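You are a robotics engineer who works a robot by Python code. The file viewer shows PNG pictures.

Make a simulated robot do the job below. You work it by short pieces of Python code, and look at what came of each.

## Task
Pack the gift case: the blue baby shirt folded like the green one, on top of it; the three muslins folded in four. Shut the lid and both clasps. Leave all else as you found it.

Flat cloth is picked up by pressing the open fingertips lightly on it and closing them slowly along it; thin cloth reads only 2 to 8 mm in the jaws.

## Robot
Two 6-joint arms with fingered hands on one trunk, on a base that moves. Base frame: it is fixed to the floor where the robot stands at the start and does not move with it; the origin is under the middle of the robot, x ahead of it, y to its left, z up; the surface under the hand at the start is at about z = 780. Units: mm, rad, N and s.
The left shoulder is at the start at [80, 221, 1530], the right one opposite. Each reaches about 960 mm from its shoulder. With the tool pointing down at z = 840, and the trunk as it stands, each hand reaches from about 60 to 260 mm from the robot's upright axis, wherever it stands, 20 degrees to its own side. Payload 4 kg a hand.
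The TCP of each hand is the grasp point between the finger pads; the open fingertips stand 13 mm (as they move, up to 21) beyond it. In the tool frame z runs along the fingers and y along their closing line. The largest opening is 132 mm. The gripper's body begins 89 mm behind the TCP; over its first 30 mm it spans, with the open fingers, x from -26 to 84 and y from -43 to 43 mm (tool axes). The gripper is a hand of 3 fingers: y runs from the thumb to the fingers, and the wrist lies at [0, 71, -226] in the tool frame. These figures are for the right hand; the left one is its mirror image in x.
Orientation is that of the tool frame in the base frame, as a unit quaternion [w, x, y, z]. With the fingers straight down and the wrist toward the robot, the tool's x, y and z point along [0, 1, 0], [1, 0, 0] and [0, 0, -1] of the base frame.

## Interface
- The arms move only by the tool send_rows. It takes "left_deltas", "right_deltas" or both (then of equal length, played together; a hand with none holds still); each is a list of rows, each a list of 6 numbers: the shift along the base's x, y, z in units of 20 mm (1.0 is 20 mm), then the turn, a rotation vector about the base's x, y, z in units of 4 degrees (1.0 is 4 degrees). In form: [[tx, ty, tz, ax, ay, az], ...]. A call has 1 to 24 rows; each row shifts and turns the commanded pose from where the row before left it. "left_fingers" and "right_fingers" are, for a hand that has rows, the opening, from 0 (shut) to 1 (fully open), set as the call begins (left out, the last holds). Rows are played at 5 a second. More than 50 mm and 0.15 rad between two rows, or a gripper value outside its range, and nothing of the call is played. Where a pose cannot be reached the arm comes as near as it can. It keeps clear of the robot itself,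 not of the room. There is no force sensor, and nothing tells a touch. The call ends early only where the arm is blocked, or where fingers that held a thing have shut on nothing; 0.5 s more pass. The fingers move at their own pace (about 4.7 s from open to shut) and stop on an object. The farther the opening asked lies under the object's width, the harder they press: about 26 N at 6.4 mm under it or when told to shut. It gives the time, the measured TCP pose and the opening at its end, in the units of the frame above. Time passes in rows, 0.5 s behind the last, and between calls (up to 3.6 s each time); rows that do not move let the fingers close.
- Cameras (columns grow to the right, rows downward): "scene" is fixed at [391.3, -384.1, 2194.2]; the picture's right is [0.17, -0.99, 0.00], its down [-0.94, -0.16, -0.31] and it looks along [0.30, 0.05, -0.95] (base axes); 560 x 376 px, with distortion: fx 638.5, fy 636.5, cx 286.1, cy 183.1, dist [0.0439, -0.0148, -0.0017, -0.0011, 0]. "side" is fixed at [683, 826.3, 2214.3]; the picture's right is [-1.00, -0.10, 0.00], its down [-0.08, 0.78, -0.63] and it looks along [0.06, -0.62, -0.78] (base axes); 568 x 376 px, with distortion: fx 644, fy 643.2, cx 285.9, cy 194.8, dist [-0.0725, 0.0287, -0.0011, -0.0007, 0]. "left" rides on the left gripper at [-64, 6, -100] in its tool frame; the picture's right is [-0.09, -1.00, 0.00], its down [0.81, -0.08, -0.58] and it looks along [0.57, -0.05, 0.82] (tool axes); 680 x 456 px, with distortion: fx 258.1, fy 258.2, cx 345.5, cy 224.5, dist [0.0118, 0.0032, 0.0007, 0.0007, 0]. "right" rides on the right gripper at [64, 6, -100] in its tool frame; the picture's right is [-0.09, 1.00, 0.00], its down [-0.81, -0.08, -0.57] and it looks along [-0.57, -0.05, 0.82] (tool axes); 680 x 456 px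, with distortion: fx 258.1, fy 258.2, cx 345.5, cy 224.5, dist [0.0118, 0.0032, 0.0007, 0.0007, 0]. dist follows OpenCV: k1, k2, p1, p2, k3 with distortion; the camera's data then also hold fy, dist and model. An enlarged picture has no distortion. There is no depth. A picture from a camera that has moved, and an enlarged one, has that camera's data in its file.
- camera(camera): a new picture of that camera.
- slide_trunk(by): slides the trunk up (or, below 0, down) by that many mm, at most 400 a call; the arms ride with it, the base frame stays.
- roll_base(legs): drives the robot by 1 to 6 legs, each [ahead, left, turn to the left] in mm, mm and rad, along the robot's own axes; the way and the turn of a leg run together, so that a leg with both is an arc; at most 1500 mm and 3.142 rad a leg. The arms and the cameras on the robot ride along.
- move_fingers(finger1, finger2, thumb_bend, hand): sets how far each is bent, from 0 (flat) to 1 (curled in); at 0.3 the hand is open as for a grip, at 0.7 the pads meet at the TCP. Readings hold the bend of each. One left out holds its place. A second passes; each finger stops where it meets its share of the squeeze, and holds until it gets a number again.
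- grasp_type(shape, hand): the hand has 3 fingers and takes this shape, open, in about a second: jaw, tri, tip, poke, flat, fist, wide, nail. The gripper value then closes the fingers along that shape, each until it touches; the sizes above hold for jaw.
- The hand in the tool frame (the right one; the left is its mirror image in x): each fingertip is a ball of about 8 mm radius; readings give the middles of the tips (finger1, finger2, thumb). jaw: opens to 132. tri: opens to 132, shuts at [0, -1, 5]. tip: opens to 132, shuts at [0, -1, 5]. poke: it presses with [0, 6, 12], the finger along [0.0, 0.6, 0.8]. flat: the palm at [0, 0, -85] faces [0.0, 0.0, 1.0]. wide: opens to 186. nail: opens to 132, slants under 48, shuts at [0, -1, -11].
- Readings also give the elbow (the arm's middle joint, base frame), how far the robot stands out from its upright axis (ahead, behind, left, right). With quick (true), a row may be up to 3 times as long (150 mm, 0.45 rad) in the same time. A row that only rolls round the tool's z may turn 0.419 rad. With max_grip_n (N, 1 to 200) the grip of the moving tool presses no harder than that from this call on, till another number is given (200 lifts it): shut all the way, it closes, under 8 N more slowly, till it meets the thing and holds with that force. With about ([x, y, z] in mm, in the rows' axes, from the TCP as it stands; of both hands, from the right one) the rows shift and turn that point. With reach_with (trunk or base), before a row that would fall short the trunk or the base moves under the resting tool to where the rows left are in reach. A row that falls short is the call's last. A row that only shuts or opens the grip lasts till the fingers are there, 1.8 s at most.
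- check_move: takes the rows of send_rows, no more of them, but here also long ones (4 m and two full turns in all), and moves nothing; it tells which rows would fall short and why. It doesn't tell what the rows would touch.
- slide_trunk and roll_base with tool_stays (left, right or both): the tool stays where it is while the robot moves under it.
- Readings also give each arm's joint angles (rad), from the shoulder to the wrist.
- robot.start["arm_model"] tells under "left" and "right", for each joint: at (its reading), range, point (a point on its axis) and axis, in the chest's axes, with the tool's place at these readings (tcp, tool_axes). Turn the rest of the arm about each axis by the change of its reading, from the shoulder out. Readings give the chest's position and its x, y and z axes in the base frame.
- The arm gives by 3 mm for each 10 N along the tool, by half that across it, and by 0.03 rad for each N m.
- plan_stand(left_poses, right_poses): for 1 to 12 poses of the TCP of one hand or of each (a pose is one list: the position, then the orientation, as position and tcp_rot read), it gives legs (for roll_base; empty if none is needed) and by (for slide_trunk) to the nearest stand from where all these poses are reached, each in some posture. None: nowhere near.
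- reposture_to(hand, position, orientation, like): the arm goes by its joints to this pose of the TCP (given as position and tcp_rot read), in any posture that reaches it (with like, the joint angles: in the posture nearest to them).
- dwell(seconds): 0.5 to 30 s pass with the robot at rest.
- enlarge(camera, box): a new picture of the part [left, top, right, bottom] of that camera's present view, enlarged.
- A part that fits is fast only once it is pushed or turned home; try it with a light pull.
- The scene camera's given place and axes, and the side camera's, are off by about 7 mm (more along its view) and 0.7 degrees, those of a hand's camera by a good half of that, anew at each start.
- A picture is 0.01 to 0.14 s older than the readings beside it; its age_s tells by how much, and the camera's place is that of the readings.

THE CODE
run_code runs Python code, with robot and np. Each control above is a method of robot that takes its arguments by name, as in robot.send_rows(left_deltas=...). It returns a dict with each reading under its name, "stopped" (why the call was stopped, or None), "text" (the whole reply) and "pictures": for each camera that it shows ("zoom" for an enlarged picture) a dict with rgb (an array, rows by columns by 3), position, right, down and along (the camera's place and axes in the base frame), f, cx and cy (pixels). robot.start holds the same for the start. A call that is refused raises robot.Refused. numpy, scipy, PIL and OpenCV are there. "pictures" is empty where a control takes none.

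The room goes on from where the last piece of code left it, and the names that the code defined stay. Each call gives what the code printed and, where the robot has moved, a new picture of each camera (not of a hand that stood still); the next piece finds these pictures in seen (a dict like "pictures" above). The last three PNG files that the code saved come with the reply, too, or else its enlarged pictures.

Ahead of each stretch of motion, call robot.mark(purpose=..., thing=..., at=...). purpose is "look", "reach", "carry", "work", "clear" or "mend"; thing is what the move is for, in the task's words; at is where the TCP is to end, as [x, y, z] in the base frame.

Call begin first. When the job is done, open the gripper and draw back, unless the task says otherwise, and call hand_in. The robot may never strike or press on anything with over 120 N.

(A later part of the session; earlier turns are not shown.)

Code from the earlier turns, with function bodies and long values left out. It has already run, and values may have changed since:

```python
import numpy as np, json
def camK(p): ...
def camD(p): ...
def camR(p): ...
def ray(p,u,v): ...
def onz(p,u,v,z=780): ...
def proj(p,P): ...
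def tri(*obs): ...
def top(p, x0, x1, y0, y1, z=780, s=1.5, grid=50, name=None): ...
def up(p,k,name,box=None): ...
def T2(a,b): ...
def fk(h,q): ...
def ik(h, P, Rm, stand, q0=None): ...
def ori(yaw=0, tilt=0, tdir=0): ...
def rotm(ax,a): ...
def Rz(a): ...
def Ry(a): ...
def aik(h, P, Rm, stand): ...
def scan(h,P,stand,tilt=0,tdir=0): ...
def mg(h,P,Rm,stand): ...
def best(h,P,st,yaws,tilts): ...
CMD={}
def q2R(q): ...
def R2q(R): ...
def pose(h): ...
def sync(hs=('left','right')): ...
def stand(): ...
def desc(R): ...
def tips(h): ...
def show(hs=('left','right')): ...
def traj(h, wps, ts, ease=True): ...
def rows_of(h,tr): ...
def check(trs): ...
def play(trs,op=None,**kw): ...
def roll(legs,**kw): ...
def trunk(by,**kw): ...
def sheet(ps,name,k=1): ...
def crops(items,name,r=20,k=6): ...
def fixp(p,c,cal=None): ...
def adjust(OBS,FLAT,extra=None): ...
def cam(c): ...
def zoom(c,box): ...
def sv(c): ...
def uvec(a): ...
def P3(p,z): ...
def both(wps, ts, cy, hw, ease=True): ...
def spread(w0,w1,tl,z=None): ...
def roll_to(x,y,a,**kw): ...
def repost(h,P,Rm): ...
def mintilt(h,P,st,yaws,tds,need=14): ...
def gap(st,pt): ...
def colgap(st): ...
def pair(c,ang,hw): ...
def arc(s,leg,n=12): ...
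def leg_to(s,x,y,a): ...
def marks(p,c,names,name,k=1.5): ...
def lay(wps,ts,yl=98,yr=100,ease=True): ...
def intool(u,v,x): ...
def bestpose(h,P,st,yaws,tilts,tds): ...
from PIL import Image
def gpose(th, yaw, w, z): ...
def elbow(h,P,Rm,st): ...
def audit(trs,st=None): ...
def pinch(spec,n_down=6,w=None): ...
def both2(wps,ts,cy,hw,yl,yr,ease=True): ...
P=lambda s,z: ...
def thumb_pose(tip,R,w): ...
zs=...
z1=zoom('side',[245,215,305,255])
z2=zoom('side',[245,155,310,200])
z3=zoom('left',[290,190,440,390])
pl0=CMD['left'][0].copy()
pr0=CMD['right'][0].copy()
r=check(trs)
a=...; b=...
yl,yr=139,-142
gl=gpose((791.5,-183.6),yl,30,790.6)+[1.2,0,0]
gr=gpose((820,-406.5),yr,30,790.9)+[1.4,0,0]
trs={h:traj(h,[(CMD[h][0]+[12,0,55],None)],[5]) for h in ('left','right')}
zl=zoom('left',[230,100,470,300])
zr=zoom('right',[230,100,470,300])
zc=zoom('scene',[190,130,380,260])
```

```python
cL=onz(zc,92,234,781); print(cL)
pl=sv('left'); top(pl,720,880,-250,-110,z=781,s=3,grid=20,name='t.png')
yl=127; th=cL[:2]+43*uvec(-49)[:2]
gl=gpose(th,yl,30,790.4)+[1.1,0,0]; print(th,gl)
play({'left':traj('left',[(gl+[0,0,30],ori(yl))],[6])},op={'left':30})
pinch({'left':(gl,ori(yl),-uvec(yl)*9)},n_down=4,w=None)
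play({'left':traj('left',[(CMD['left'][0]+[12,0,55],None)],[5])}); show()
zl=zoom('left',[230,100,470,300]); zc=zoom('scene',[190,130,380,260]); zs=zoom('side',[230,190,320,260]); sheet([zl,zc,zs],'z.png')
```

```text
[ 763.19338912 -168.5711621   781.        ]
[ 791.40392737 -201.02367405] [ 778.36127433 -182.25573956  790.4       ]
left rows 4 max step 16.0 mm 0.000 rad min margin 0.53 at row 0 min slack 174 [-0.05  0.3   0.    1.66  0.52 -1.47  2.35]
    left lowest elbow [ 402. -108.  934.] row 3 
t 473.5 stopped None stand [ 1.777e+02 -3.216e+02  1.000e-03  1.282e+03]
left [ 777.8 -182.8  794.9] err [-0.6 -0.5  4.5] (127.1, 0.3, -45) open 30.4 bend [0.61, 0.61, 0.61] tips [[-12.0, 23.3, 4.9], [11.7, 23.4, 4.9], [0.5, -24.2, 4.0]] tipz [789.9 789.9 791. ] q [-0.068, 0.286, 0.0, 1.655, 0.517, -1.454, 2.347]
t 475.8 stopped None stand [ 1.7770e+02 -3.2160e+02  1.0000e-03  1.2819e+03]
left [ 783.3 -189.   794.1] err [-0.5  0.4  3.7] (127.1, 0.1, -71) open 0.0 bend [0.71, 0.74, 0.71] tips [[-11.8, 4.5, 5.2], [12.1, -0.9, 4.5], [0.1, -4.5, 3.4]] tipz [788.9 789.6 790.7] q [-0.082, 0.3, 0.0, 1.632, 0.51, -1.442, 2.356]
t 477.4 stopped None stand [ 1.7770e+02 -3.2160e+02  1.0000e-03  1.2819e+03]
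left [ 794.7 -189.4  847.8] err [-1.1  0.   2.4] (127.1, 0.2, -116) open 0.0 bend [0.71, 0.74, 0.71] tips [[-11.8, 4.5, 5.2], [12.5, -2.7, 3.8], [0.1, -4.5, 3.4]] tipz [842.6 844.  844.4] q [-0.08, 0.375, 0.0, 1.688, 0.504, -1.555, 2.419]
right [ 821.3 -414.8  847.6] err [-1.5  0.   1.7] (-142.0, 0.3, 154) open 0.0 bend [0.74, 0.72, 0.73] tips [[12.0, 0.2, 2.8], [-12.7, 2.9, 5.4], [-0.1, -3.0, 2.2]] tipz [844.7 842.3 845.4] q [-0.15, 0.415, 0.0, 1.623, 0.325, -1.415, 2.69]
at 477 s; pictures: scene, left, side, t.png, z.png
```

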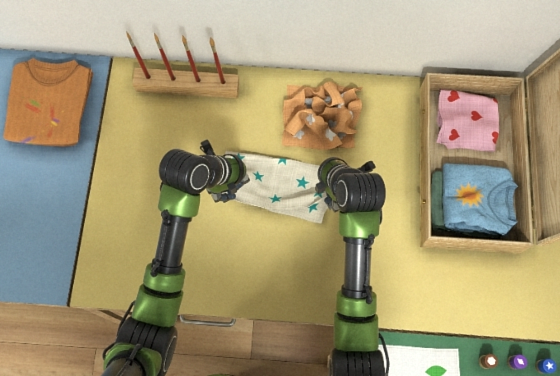

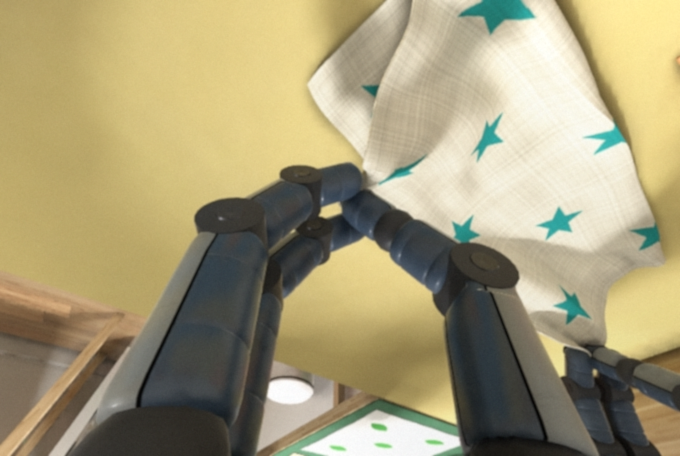

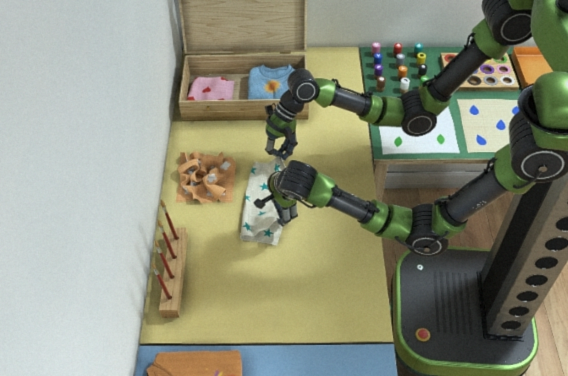

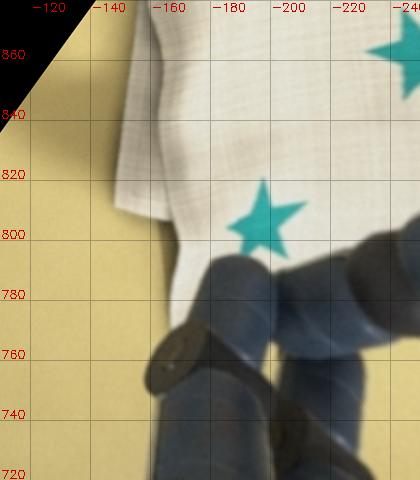

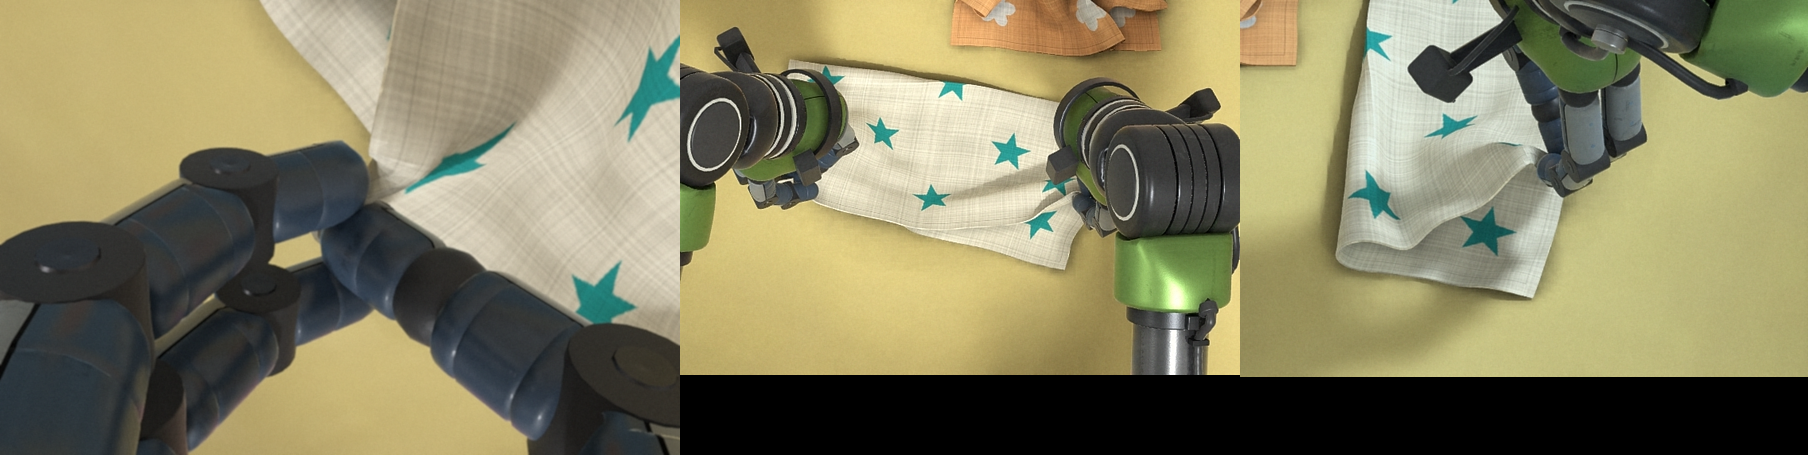

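```python
cy=-325; hw=111
trs={'left':traj('left',[((820,-198,940),ori(128,5)),((770,-208,1035),ori(128,13)),((700,cy+hw,1062),ori(128,18))],[5,10,15]),
     'right':traj('right',[((835,-421,940),ori(-142,5)),((778,-430,1035),ori(-142,13)),((700,cy-hw,1062),ori(-143,18))],[5,10,15])}
audit(trs); r=check(trs)
if 'every row is in reach' in r['text']:
    robot.mark(purpose='mend',thing='star muslin',at=[700,cy+hw,1062])
    play(trs); show()
    zl=zoom('left',[250,60,490,260]); zr=zoom('right',[200,60,440,260]); z1=zoom('side',[270,100,380,250]); z2=zoom('scene',[220,160,400,280])
    sheet([zl,zr],'z.png'); sheet([z1,z2],'z2.png',k=1.3)
```

```text
left rows 15 max step 26.5 mm 0.030 rad min margin 0.10 at row 14 min slack 182 [-0.18  0.41  0.    2.39  0.43 -1.91  2.65]
right rows 15 max step 27.4 mm 0.030 rad min margin 0.14 at row 14 min slack 167 [-0.2   0.38  0.    2.42  0.25 -1.85  2.81]
    left lowest elbow [ 439. -112.  951.] row 0 
    right lowest elbow [ 431. -508.  949.] row 14 
every row is in reach
left fingertips at the last pose, as now bent (base frame): [[707.0, -203.0, 1061.0], [692.0, -223.0, 1057.0], [702.0, -217.0, 1061.0]]
right fingertips at the last pose, as now bent (base frame): [[706.0, -445.0, 1063.0], [692.0, -427.0, 1056.0], [702.0, -433.0, 1062.0]]
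t 481.1 stopped None stand [ 1.7770e+02 -3.2160e+02  1.0000e-03  1.2819e+03]
left [ 699.2 -214.3 1063.7] err [-0.8 -0.3  1.7] (128.0, 17.8, 0) open 0.0 bend [0.72, 0.74, 0.71] tips [[-11.8, 4.5, 5.2], [12.5, -2.7, 3.8], [0.1, -4.5, 3.4]] tipz [1060.7 1057.6 1061.3] q [-0.194, 0.419, 0.0, 2.395, 0.421, -1.93, 2.665]
right [ 698.6 -436.1 1063.5] err [-1.4 -0.1  1.5] (-143.0, 17.8, 0) open 0.0 bend [0.74, 0.72, 0.74] tips [[12.0, 0.2, 2.8], [-12.7, 2.9, 5.4], [0.4, -3.4, 0.9]] tipz [1063.  1055.3 1063.6] q [-0.18, 0.384, 0.0, 2.445, 0.262, -1.876, 2.819]
at 481 s; pictures: scene, right, left, side, z.png, z2.png
```

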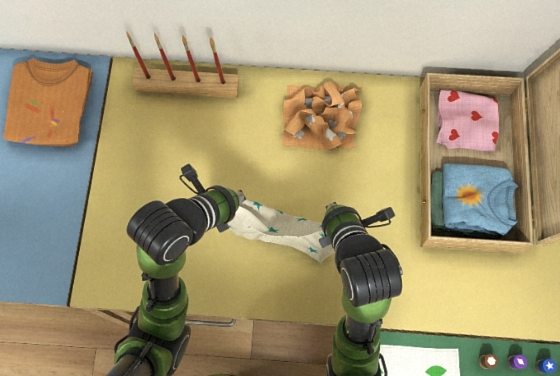

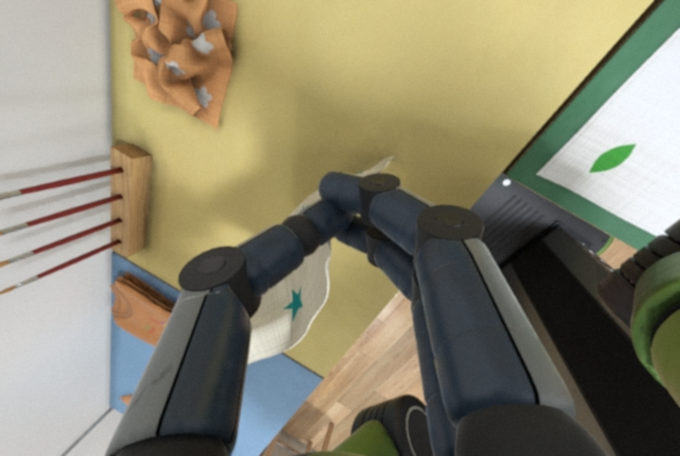

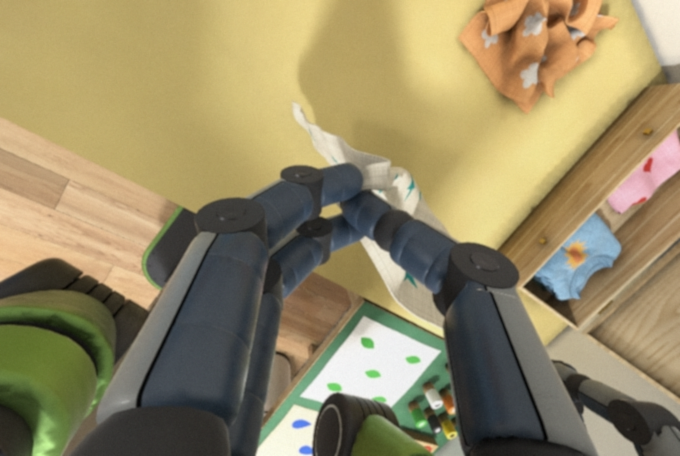

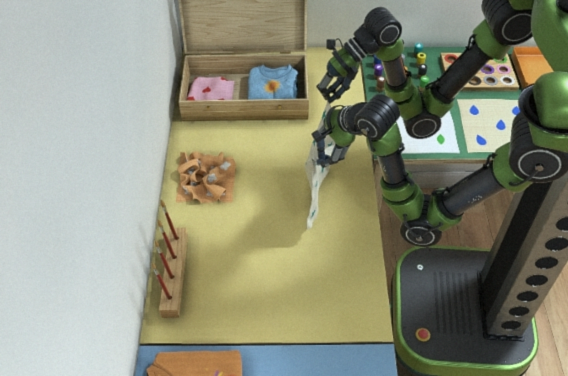

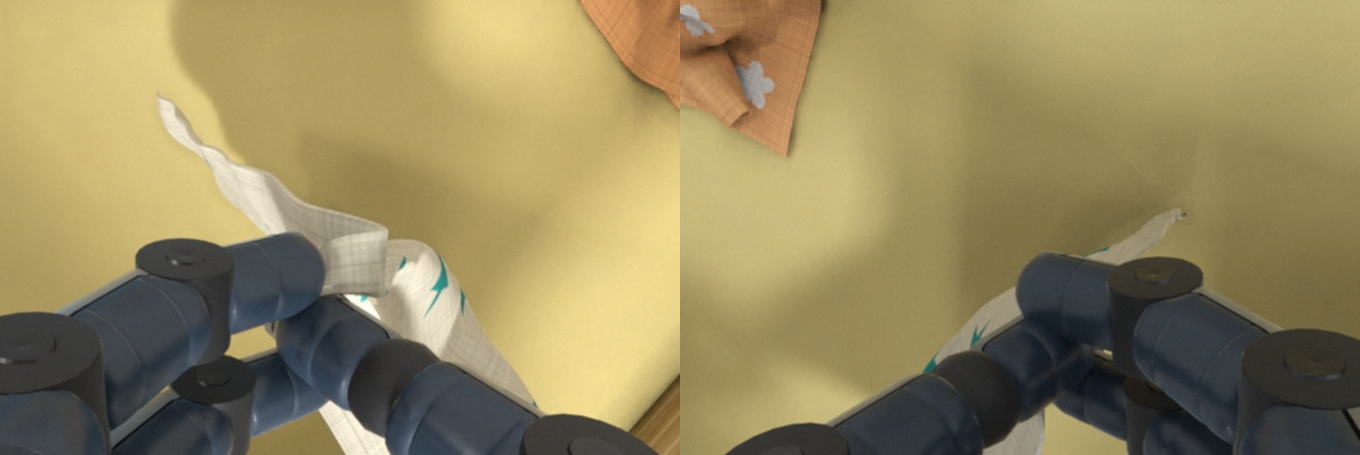

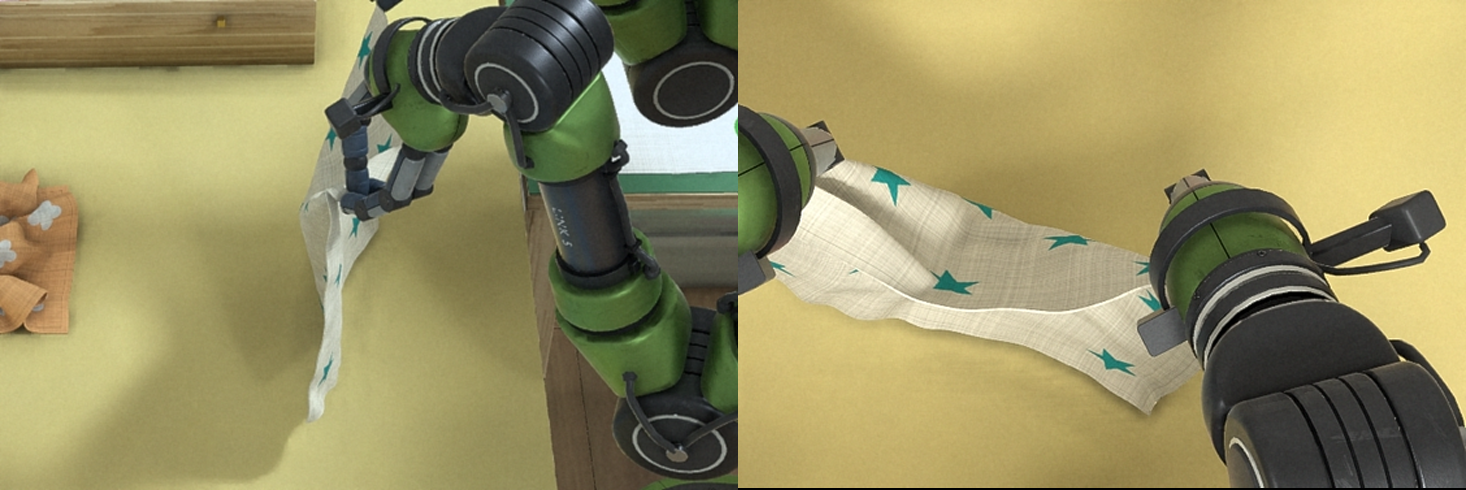

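```python
print('L',tri((zl,158,94),(z1,312/1.3,420/1.3)))
print('R',tri((zr,1186-680,216),(z2,(1147-738)/1.3,413/1.3)))
z3=zoom('scene',[290,225,350,270]); z4=zoom('right',[330,130,420,220]); z5=zoom('side',[305,75,350,125]); sheet([z3,z4,z5],'z.png')
```

```text
L (array([ 727.8, -162.9,  837.7]), [0.8, 0.8])
R (array([ 687. , -415.2,  778.4]), [1.0, 1.0])
at 484 s; pictures: z.png
```

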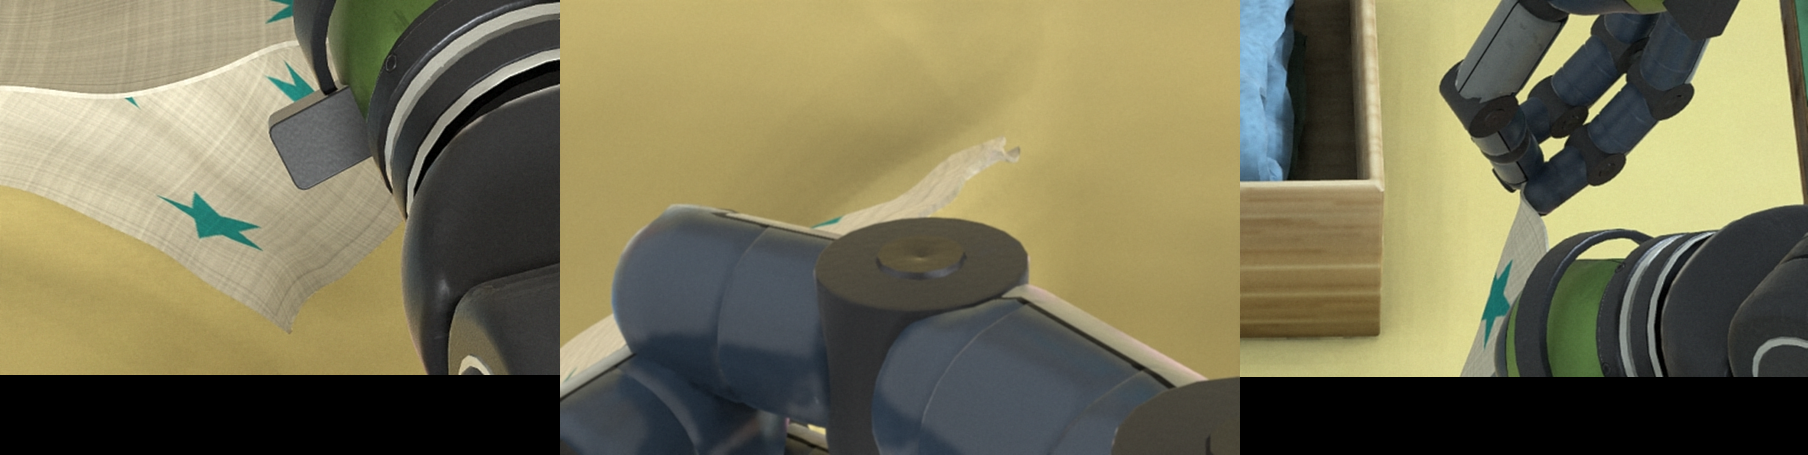

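```python
trs={'left':traj('left',[((706,-207,1052),ori(130,17))],[4]),'right':traj('right',[((706,-443,1088),ori(-140,18))],[4])}
audit(trs); r=check(trs)
if 'every row is in reach' in r['text']:
    play(trs); show()
    zl=zoom('left',[250,60,490,260]); zr=zoom('right',[200,60,440,260]); z1=zoom('side',[270,100,380,250]); z2=zoom('scene',[220,160,400,280])
    sheet([zl,zr],'z.png'); sheet([z1,z2],'z2.png',k=1.3)
```

```text
left rows 4 max step 3.4 mm 0.010 rad min margin 0.10 at row 0 min slack 378 [-0.17  0.4   0.    2.38  0.43 -1.9   2.65]
right rows 4 max step 6.9 mm 0.013 rad min margin 0.08 at row 3 min slack 391 [-0.16  0.47  0.    2.41  0.32 -1.93  2.79]
    left lowest elbow [ 436. -128.  951.] row 3 
    right lowest elbow [ 439. -508.  953.] row 0 
every row is in reach
left fingertips at the last pose, as now bent (base frame): [[713.0, -196.0, 1051.0], [698.0, -216.0, 1047.0], [708.0, -210.0, 1051.0]]
right fingertips at the last pose, as now bent (base frame): [[713.0, -452.0, 1089.0], [697.0, -435.0, 1082.0], [707.0, -441.0, 1089.0]]
t 485.1 stopped None stand [ 1.7770e+02 -3.2160e+02  1.0000e-03  1.2819e+03]
left [ 705.1 -206.5 1053.4] err [-0.9  0.5  1.4] (130.2, 17.1, 0) open 0.0 bend [0.72, 0.74, 0.71] tips [[-11.8, 4.5, 5.2], [12.5, -2.7, 3.8], [0.1, -4.5, 3.4]] tipz [1050.2 1047.5 1051. ] q [-0.173, 0.398, 0.0, 2.377, 0.414, -1.895, 2.672]
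right [ 704.4 -443.1 1089.3] err [-1.6 -0.1  1.3] (-140.3, 17.7, 1) open 0.0 bend [0.74, 0.72, 0.74] tips [[12.0, 0.2, 2.8], [-12.7, 2.9, 5.4], [0.4, -3.4, 0.9]] tipz [1088.9 1081.  1089.3] q [-0.145, 0.473, 0.0, 2.426, 0.333, -1.957, 2.808]
at 485 s; pictures: scene, right, left, side, z.png, z2.png
```

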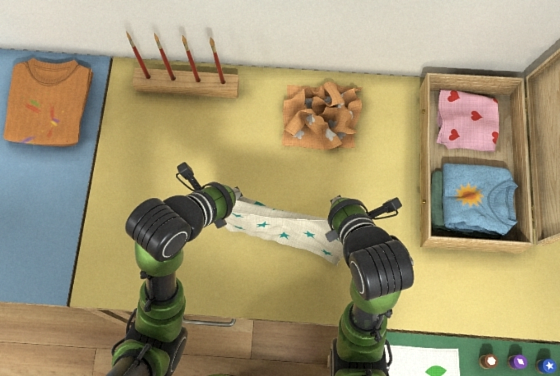

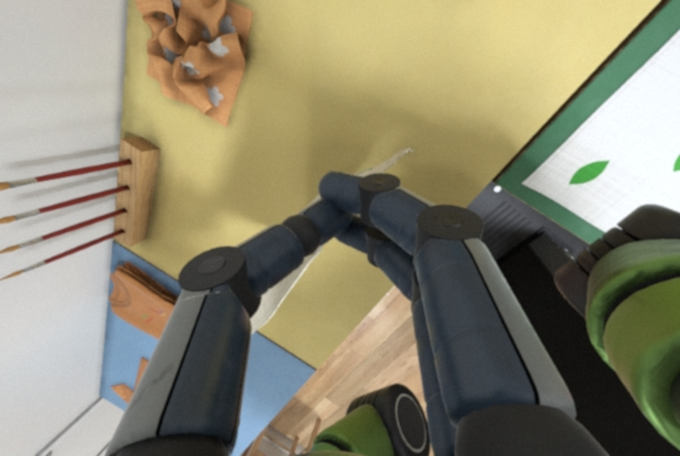

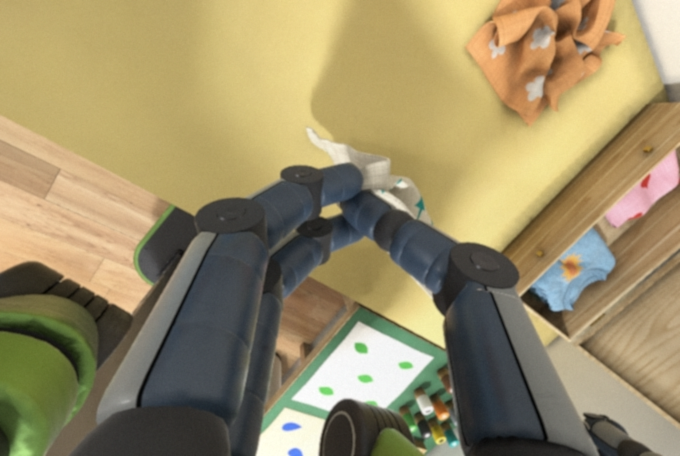

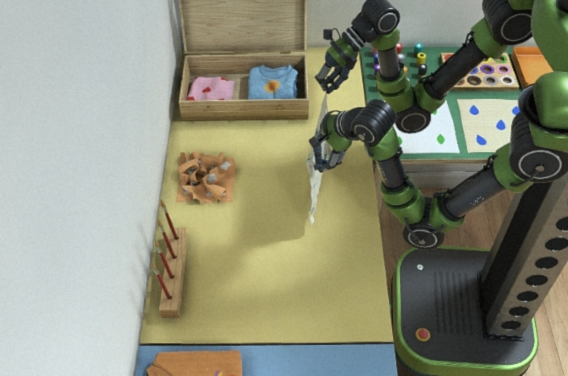

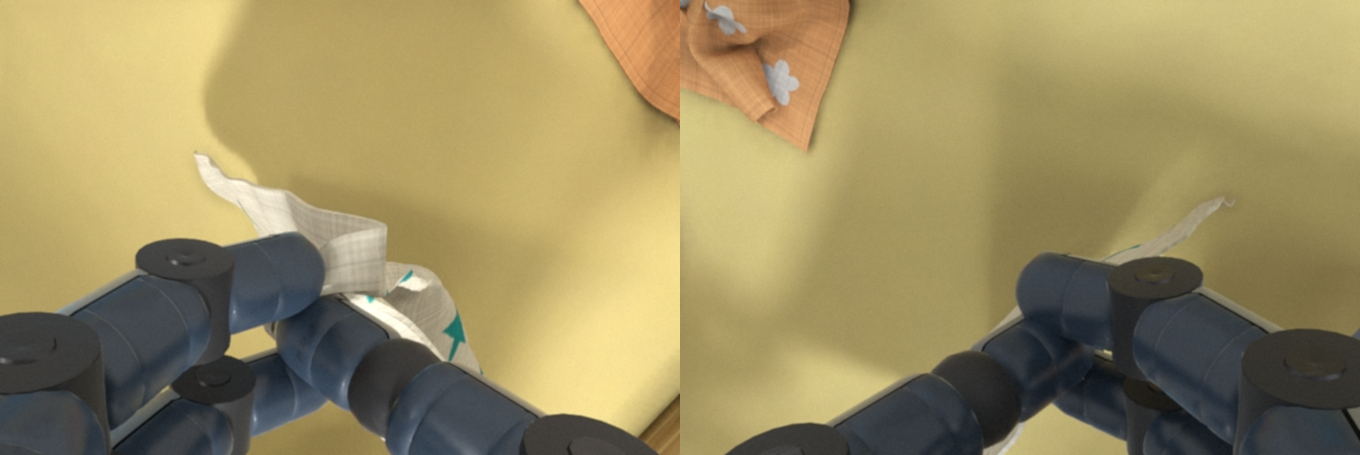

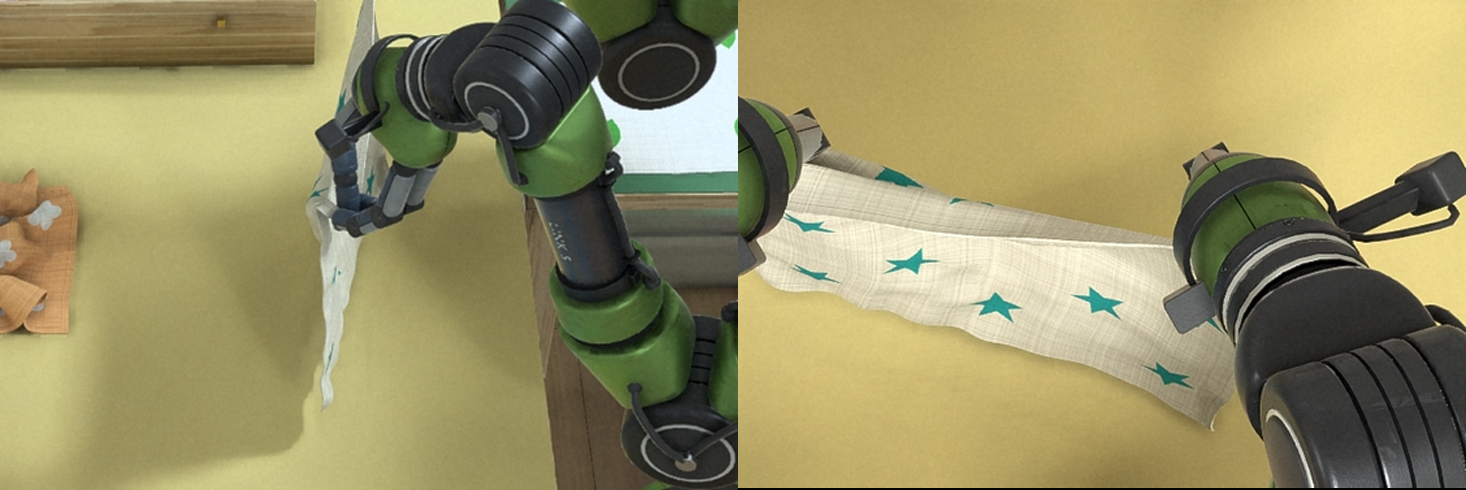

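```python
import inspect
show(['left','right'])
print(CMD)
a=cam('scene'); b=cam('side'); 
z1=zoom('side',[220,60,460,220]); z2=zoom('scene',[130,80,400,280])
```

```text
t 485.1 stopped None stand [ 1.7770e+02 -3.2160e+02  1.0000e-03  1.2819e+03]
left [ 705.1 -206.5 1053.4] err [-0.9  0.5  1.4] (130.2, 17.1, 0) open 0.0 bend [0.72, 0.74, 0.71] tips [[-11.8, 4.5, 5.2], [12.5, -2.7, 3.8], [0.1, -4.5, 3.4]] tipz [1050.2 1047.5 1051. ] q [-0.173, 0.398, 0.0, 2.377, 0.414, -1.895, 2.672]
right [ 704.4 -443.1 1089.3] err [-1.6 -0.1  1.3] (-140.3, 17.7, 1) open 0.0 bend [0.74, 0.72, 0.74] tips [[12.0, 0.2, 2.8], [-12.7, 2.9, 5.4], [0.4, -3.4, 0.9]] tipz [1088.9 1081.  1089.3] q [-0.145, 0.473, 0.0, 2.426, 0.333, -1.957, 2.808]
{'left': (array([ 706., -207., 1052.]), array([[-7.32571944e-01, -6.14700848e-01,  2.92371705e-01],
       [-6.42787610e-01,  7.66044443e-01,  2.77555756e-17],
       [-2.23969720e-01, -1.87932909e-01, -9.56304756e-01]])), 'right': (array([ 706., -443., 1088.]), array([[ 6.11327345e-01, -7.28551559e-01,  3.09016994e-01],
       [-7.66044443e-01, -6.42787610e-01,  1.38777878e-17],
       [ 1.98632295e-01, -2.36720751e-01, -9.51056516e-01]]))}
at 485 s; pictures: 659_zoom.png, 660_zoom.png
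```

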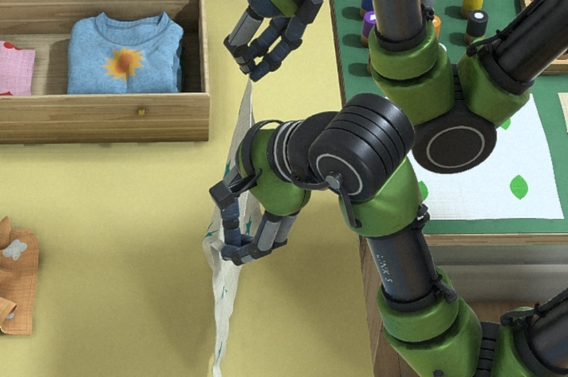

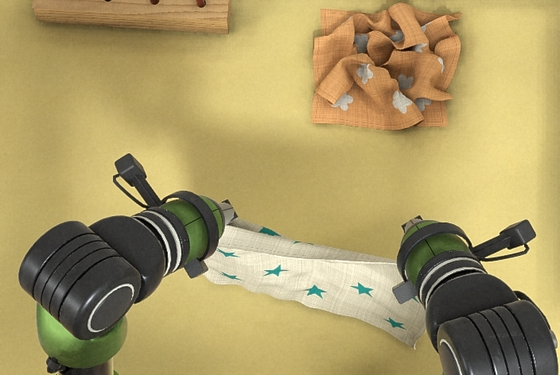

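```python
l=cam('left'); r=cam('right')
Image.fromarray(l['rgb']).save('l.png'); Image.fromarray(r['rgb']).save('r.png')
Image.fromarray(np.hstack([a['rgb'],b['rgb']])).save('ab.png')
```

```text
at 485 s; pictures: l.png, r.png, ab.png
```

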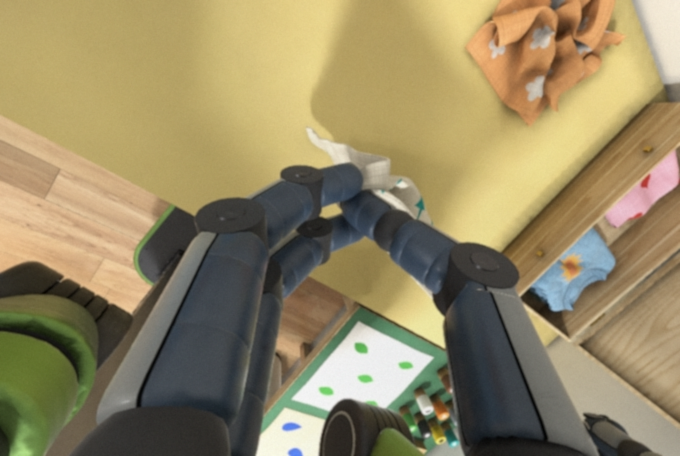

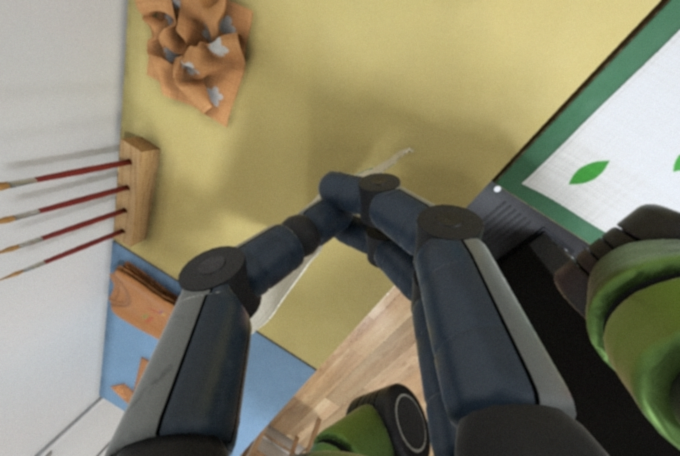

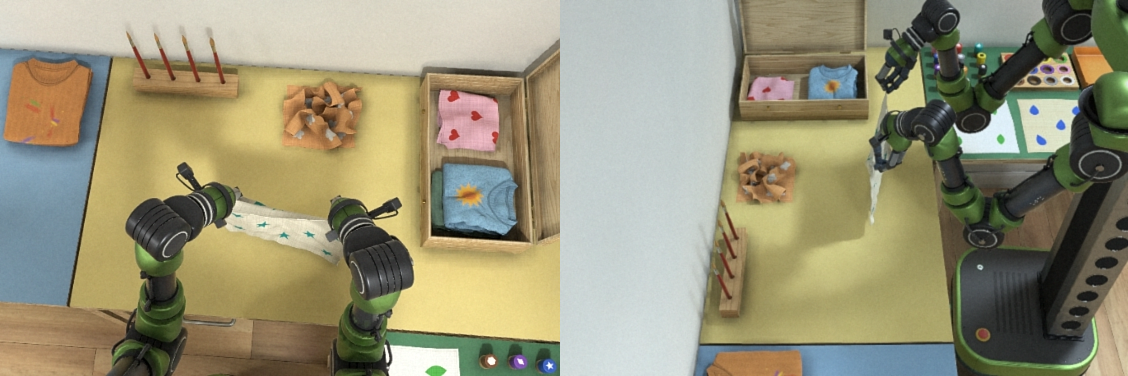

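```python
wl=[(712,1024,15),(742,996,10),(780,975,5),(855,902,0)]
ts=[3,6,9,16]
trs={'left':traj('left',[((x,-207,z),ori(130,t)) for x,z,t in wl],ts),
     'right':traj('right',[((x,-443,z+36),ori(-140,t)) for x,z,t in wl],ts)}
audit(trs); print(check(trs)['text'][:200])
robot.mark(purpose='work',thing='star muslin',at=[855,-207,902])
play(trs); show()
a=cam('scene'); b=cam('side')
top(a,620,1000,-520,-120,z=782,s=2,name='ta.png'); top(b,620,1000,-520,-120,z=782,s=2,name='tb.png')
```

```text
left rows 16 max step 16.6 mm 0.031 rad min margin 0.13 at row 0 min slack 146 [-0.16  0.38  0.    2.36  0.43 -1.87  2.66]
right rows 16 max step 16.6 mm 0.031 rad min margin 0.08 at row 0 min slack 164 [-0.16  0.46  0.    2.4   0.32 -1.92  2.79]
    left lowest elbow [ 423. -124.  944.] row 3 
    right lowest elbow [ 447. -513.  957.] row 3 
every row is in reach
left fingertips at the last pose, as now bent (base frame): [[861.0, -196.0, 898.0], [846.0, -216.0, 899.0], [857.0, -210.0, 900.0]]
right fingertips at the last pose, as now bent (base frame): [[861.0, -452.0, 936.0], [844.0, -435.0, 934.0], [856.0, -441.0, 938.0]]
every row is in reach
left fingertips at the last pose, as now bent (base frame): [[861.0, -196.0, 898.0], [846.0, -216.0, 899.0], [857.0, -210.0, 900.0]]
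right fingertips at the last pose, as now ben
t 489.7 stopped None stand [ 1.7770e+02 -3.2160e+02  1.0000e-03  1.2819e+03]
left [ 854.1 -207.   903.2] err [-0.9  0.   1.2] (130.2, 0.3, -25) open 0.0 bend [0.72, 0.74, 0.72] tips [[-11.8, 4.5, 5.2], [12.5, -2.7, 3.8], [0.1, -4.5, 3.4]] tipz [898.  899.4 899.8] q [-0.108, 0.572, 0.0, 1.538, 0.464, -1.56, 2.501]
right [ 853.7 -443.4  939.2] err [-1.3 -0.4  1.2] (-140.4, 0.1, 65) open 0.0 bend [0.74, 0.72, 0.74] tips [[12.0, 0.2, 2.8], [-12.7, 2.9, 5.4], [0.4, -3.4, 0.9]] tipz [936.4 933.8 938.3] q [-0.086, 0.59, 0.0, 1.627, 0.374, -1.602, 2.672]
at 490 s; pictures: scene, right, left, side, ta.png, tb.png
```

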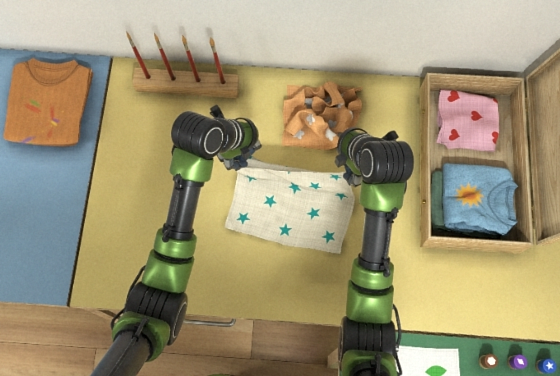

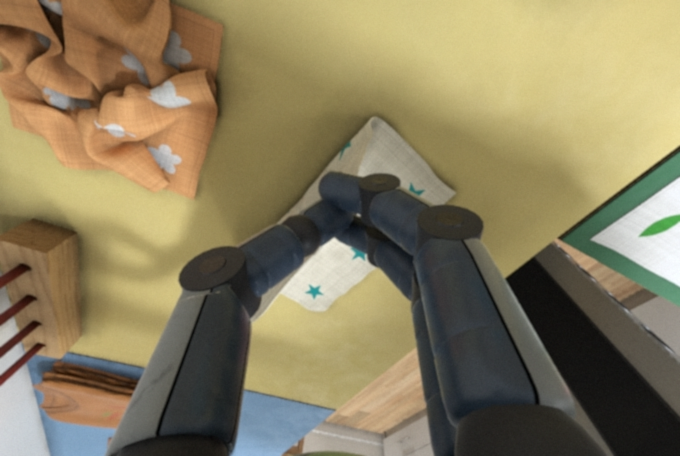

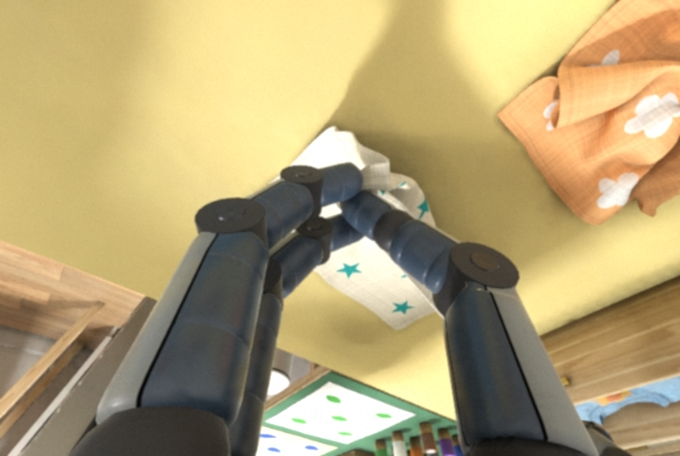

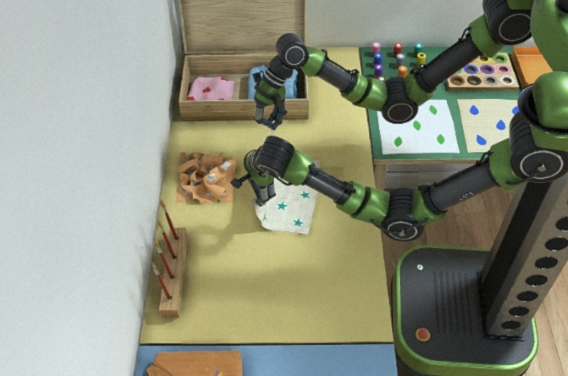

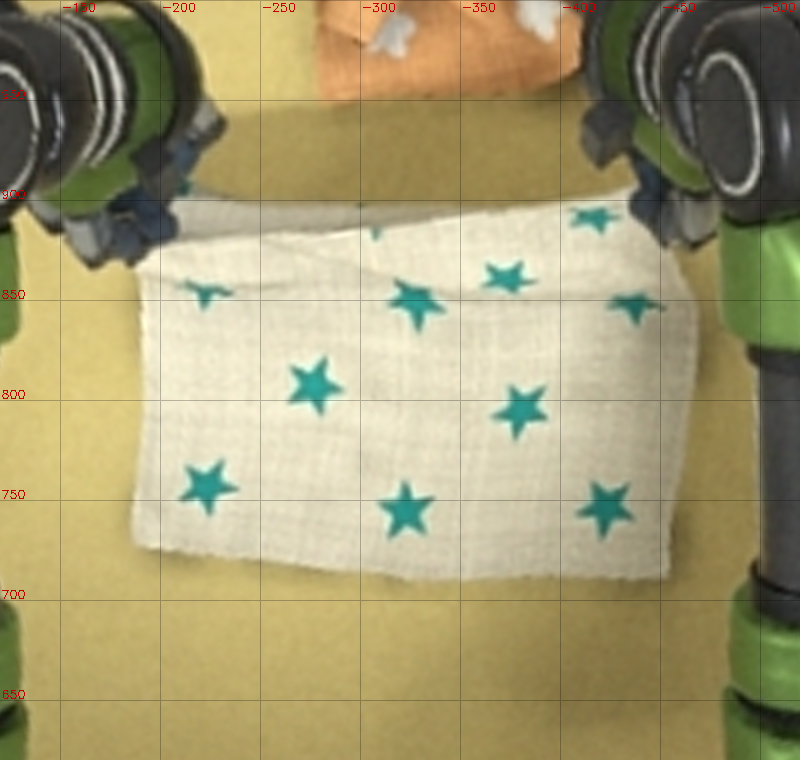

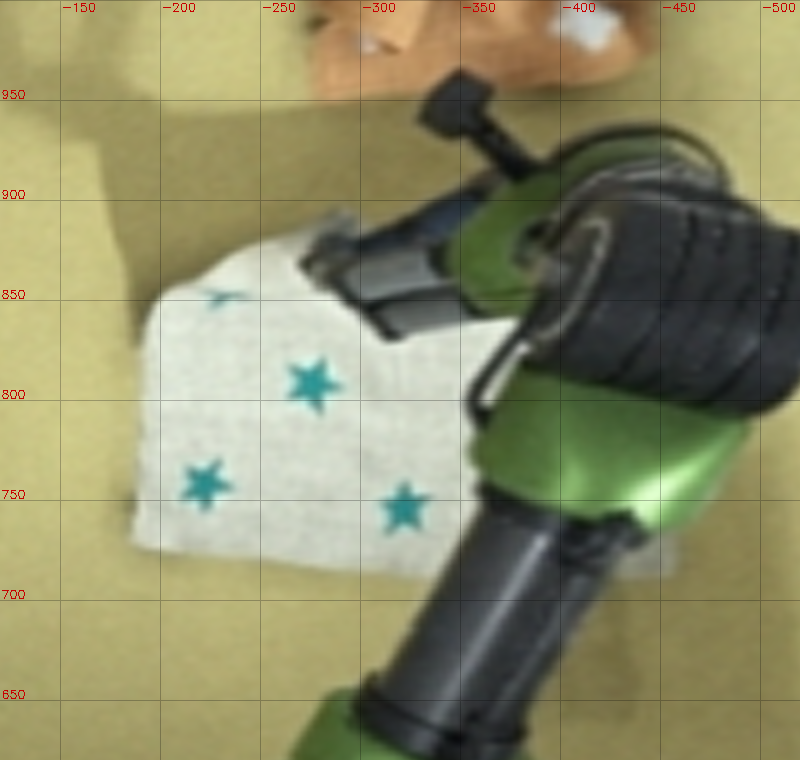

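```python
z1=zoom('scene',[215,130,365,230]); z2=zoom('left',[270,100,470,250]); z3=zoom('side',[230,150,330,220])
```

```text
at 490 s; pictures: 668_zoom.png, 669_zoom.png, 670_zoom.png
```

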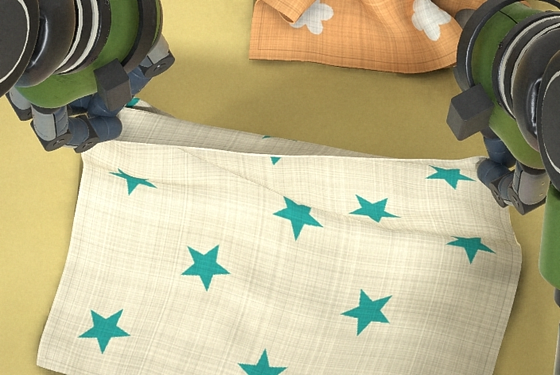

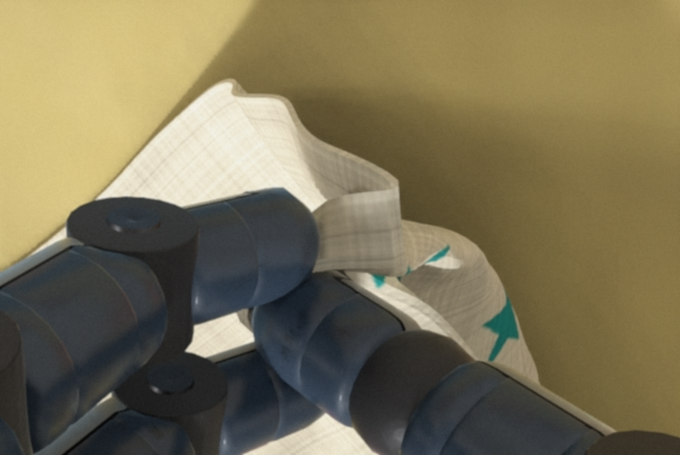

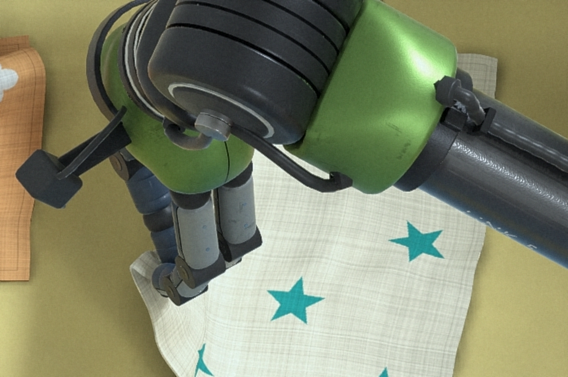

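```python
WL=[(822,-209,893),(788,-212,868),(765,-215,836),(756,-216,806)]
WR=[(812,-444,927),(765,-446,893),(733,-447,848),(720,-448,806)]
ts=[3,6,9,13]
trs={'left':traj('left',[(p,ori(130,0)) for p in WL],ts),'right':traj('right',[(p,ori(-140,0)) for p in WR],ts)}
audit(trs); c=check(trs)
```

```text
left rows 13 max step 16.0 mm 0.000 rad min margin 0.43 at row 3 min slack 152 [-0.11  0.46  0.    1.67  0.46 -1.58  2.51]
right rows 13 max step 22.0 mm 0.000 rad min margin 0.31 at row 3 min slack 171 [-0.11  0.45  0.    1.79  0.37 -1.63  2.69]
    left lowest elbow [ 386. -118.  928.] row 12 
    right lowest elbow [ 344. -532.  915.] row 12 
every row is in reach
left fingertips at the last pose, as now bent (base frame): [[762.0, -205.0, 802.0], [747.0, -225.0, 803.0], [758.0, -218.0, 804.0]]
right fingertips at the last pose, as now bent (base frame): [[726.0, -457.0, 804.0], [709.0, -440.0, 802.0], [721.0, -446.0, 806.0]]
at 490 s; pictures: scene, side
```

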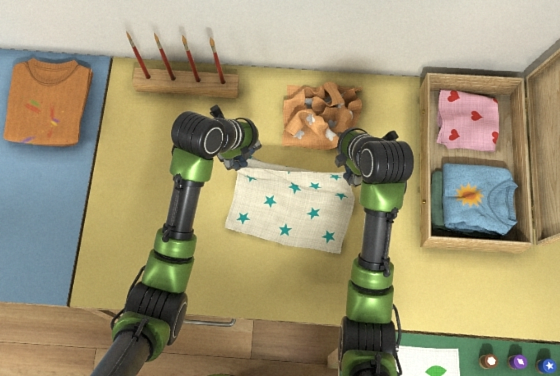

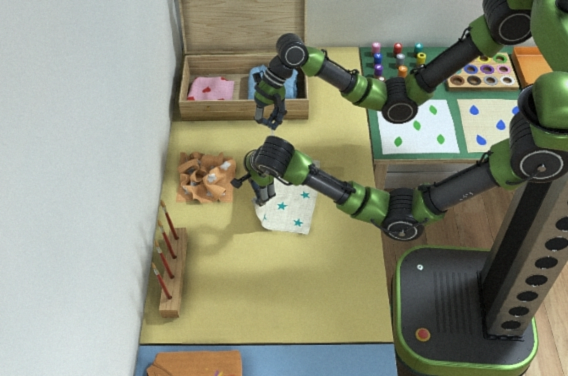

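```python
robot.mark(purpose='work',thing='star muslin',at=[756,-216,806])
play(trs); show()
a=cam('scene'); b=cam('side')
top(a,620,1000,-520,-120,z=785,s=2,name='ta.png'); top(b,620,1000,-520,-120,z=785,s=2,name='tb.png')
```

```text
t 493.4 stopped None stand [ 1.7770e+02 -3.2160e+02  1.0000e-03  1.2819e+03]
left [ 755.2 -215.4  807. ] err [-0.8  0.6  1. ] (130.2, 0.3, -25) open 0.0 bend [0.72, 0.74, 0.72] tips [[-11.8, 4.5, 5.2], [12.5, -2.7, 3.8], [0.1, -4.5, 3.4]] tipz [801.8 803.2 803.6] q [-0.148, 0.237, 0.0, 1.759, 0.447, -1.443, 2.485]
right [ 719.  -448.5  808. ] err [-1.  -0.5  2. ] (-140.4, 0.3, -179) open 0.0 bend [0.74, 0.72, 0.74] tips [[12.0, 0.2, 2.8], [-12.7, 2.9, 5.4], [0.1, -1.9, 0.3]] tipz [805.2 802.6 807.7] q [-0.103, 0.12, 0.0, 1.92, 0.367, -1.44, 2.625]
at 493 s; pictures: scene, right, left, side, ta.png, tb.png
```

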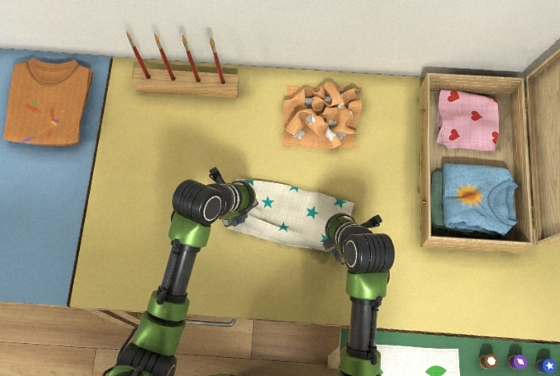

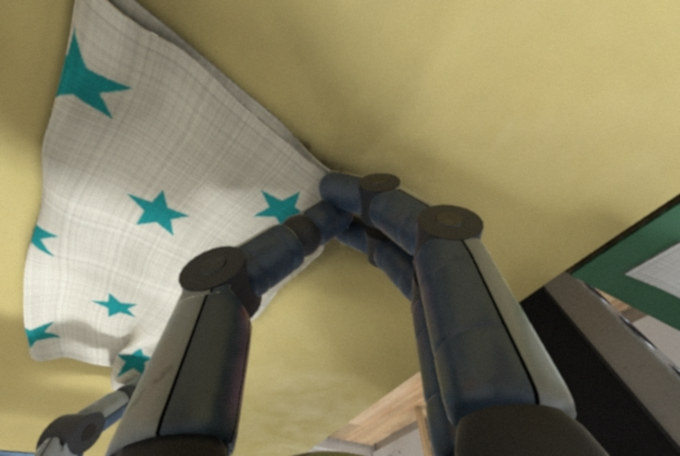

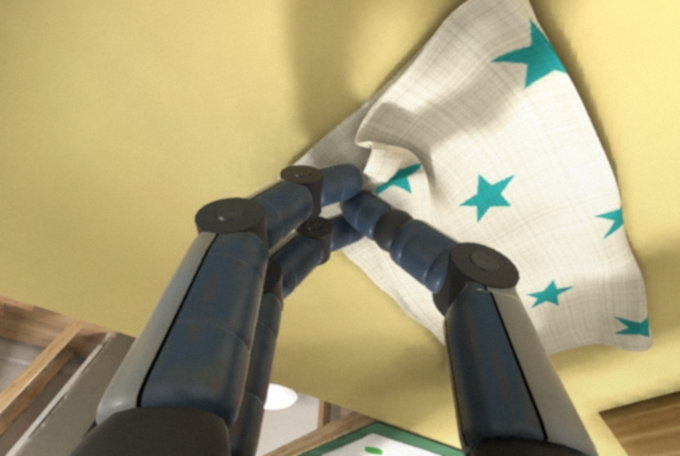

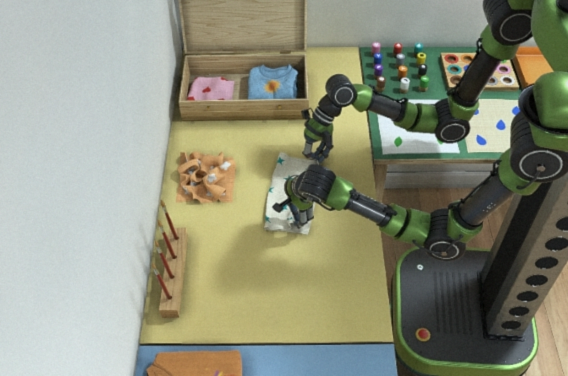

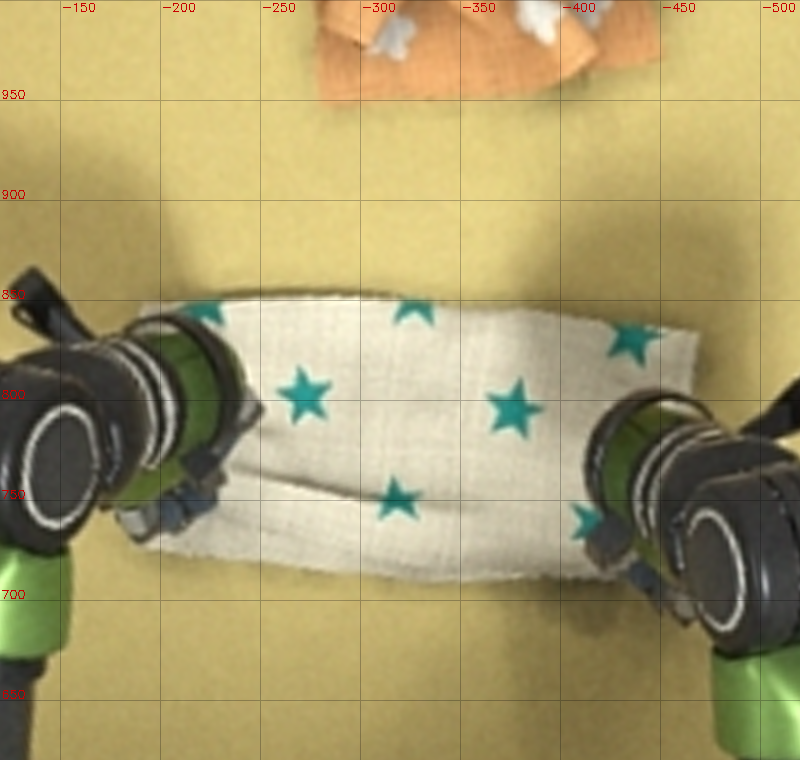

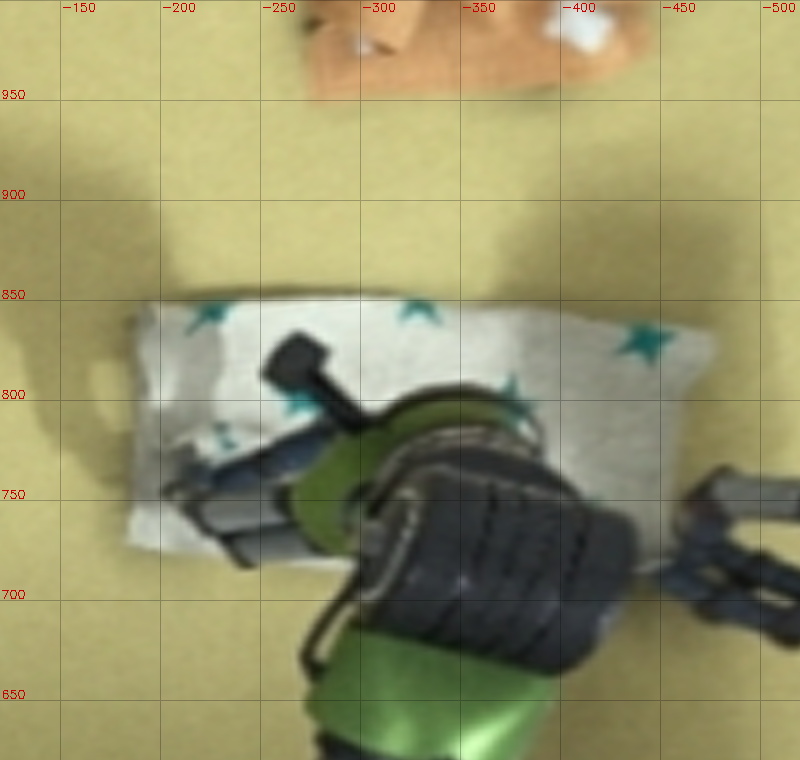

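```python
z1=zoom('scene',[215,170,365,270]); z2=zoom('left',[250,60,520,270]); z3=zoom('side',[250,140,340,240])
```

```text
at 493 s; pictures: 677_zoom.png, 678_zoom.png, 679_zoom.png
```

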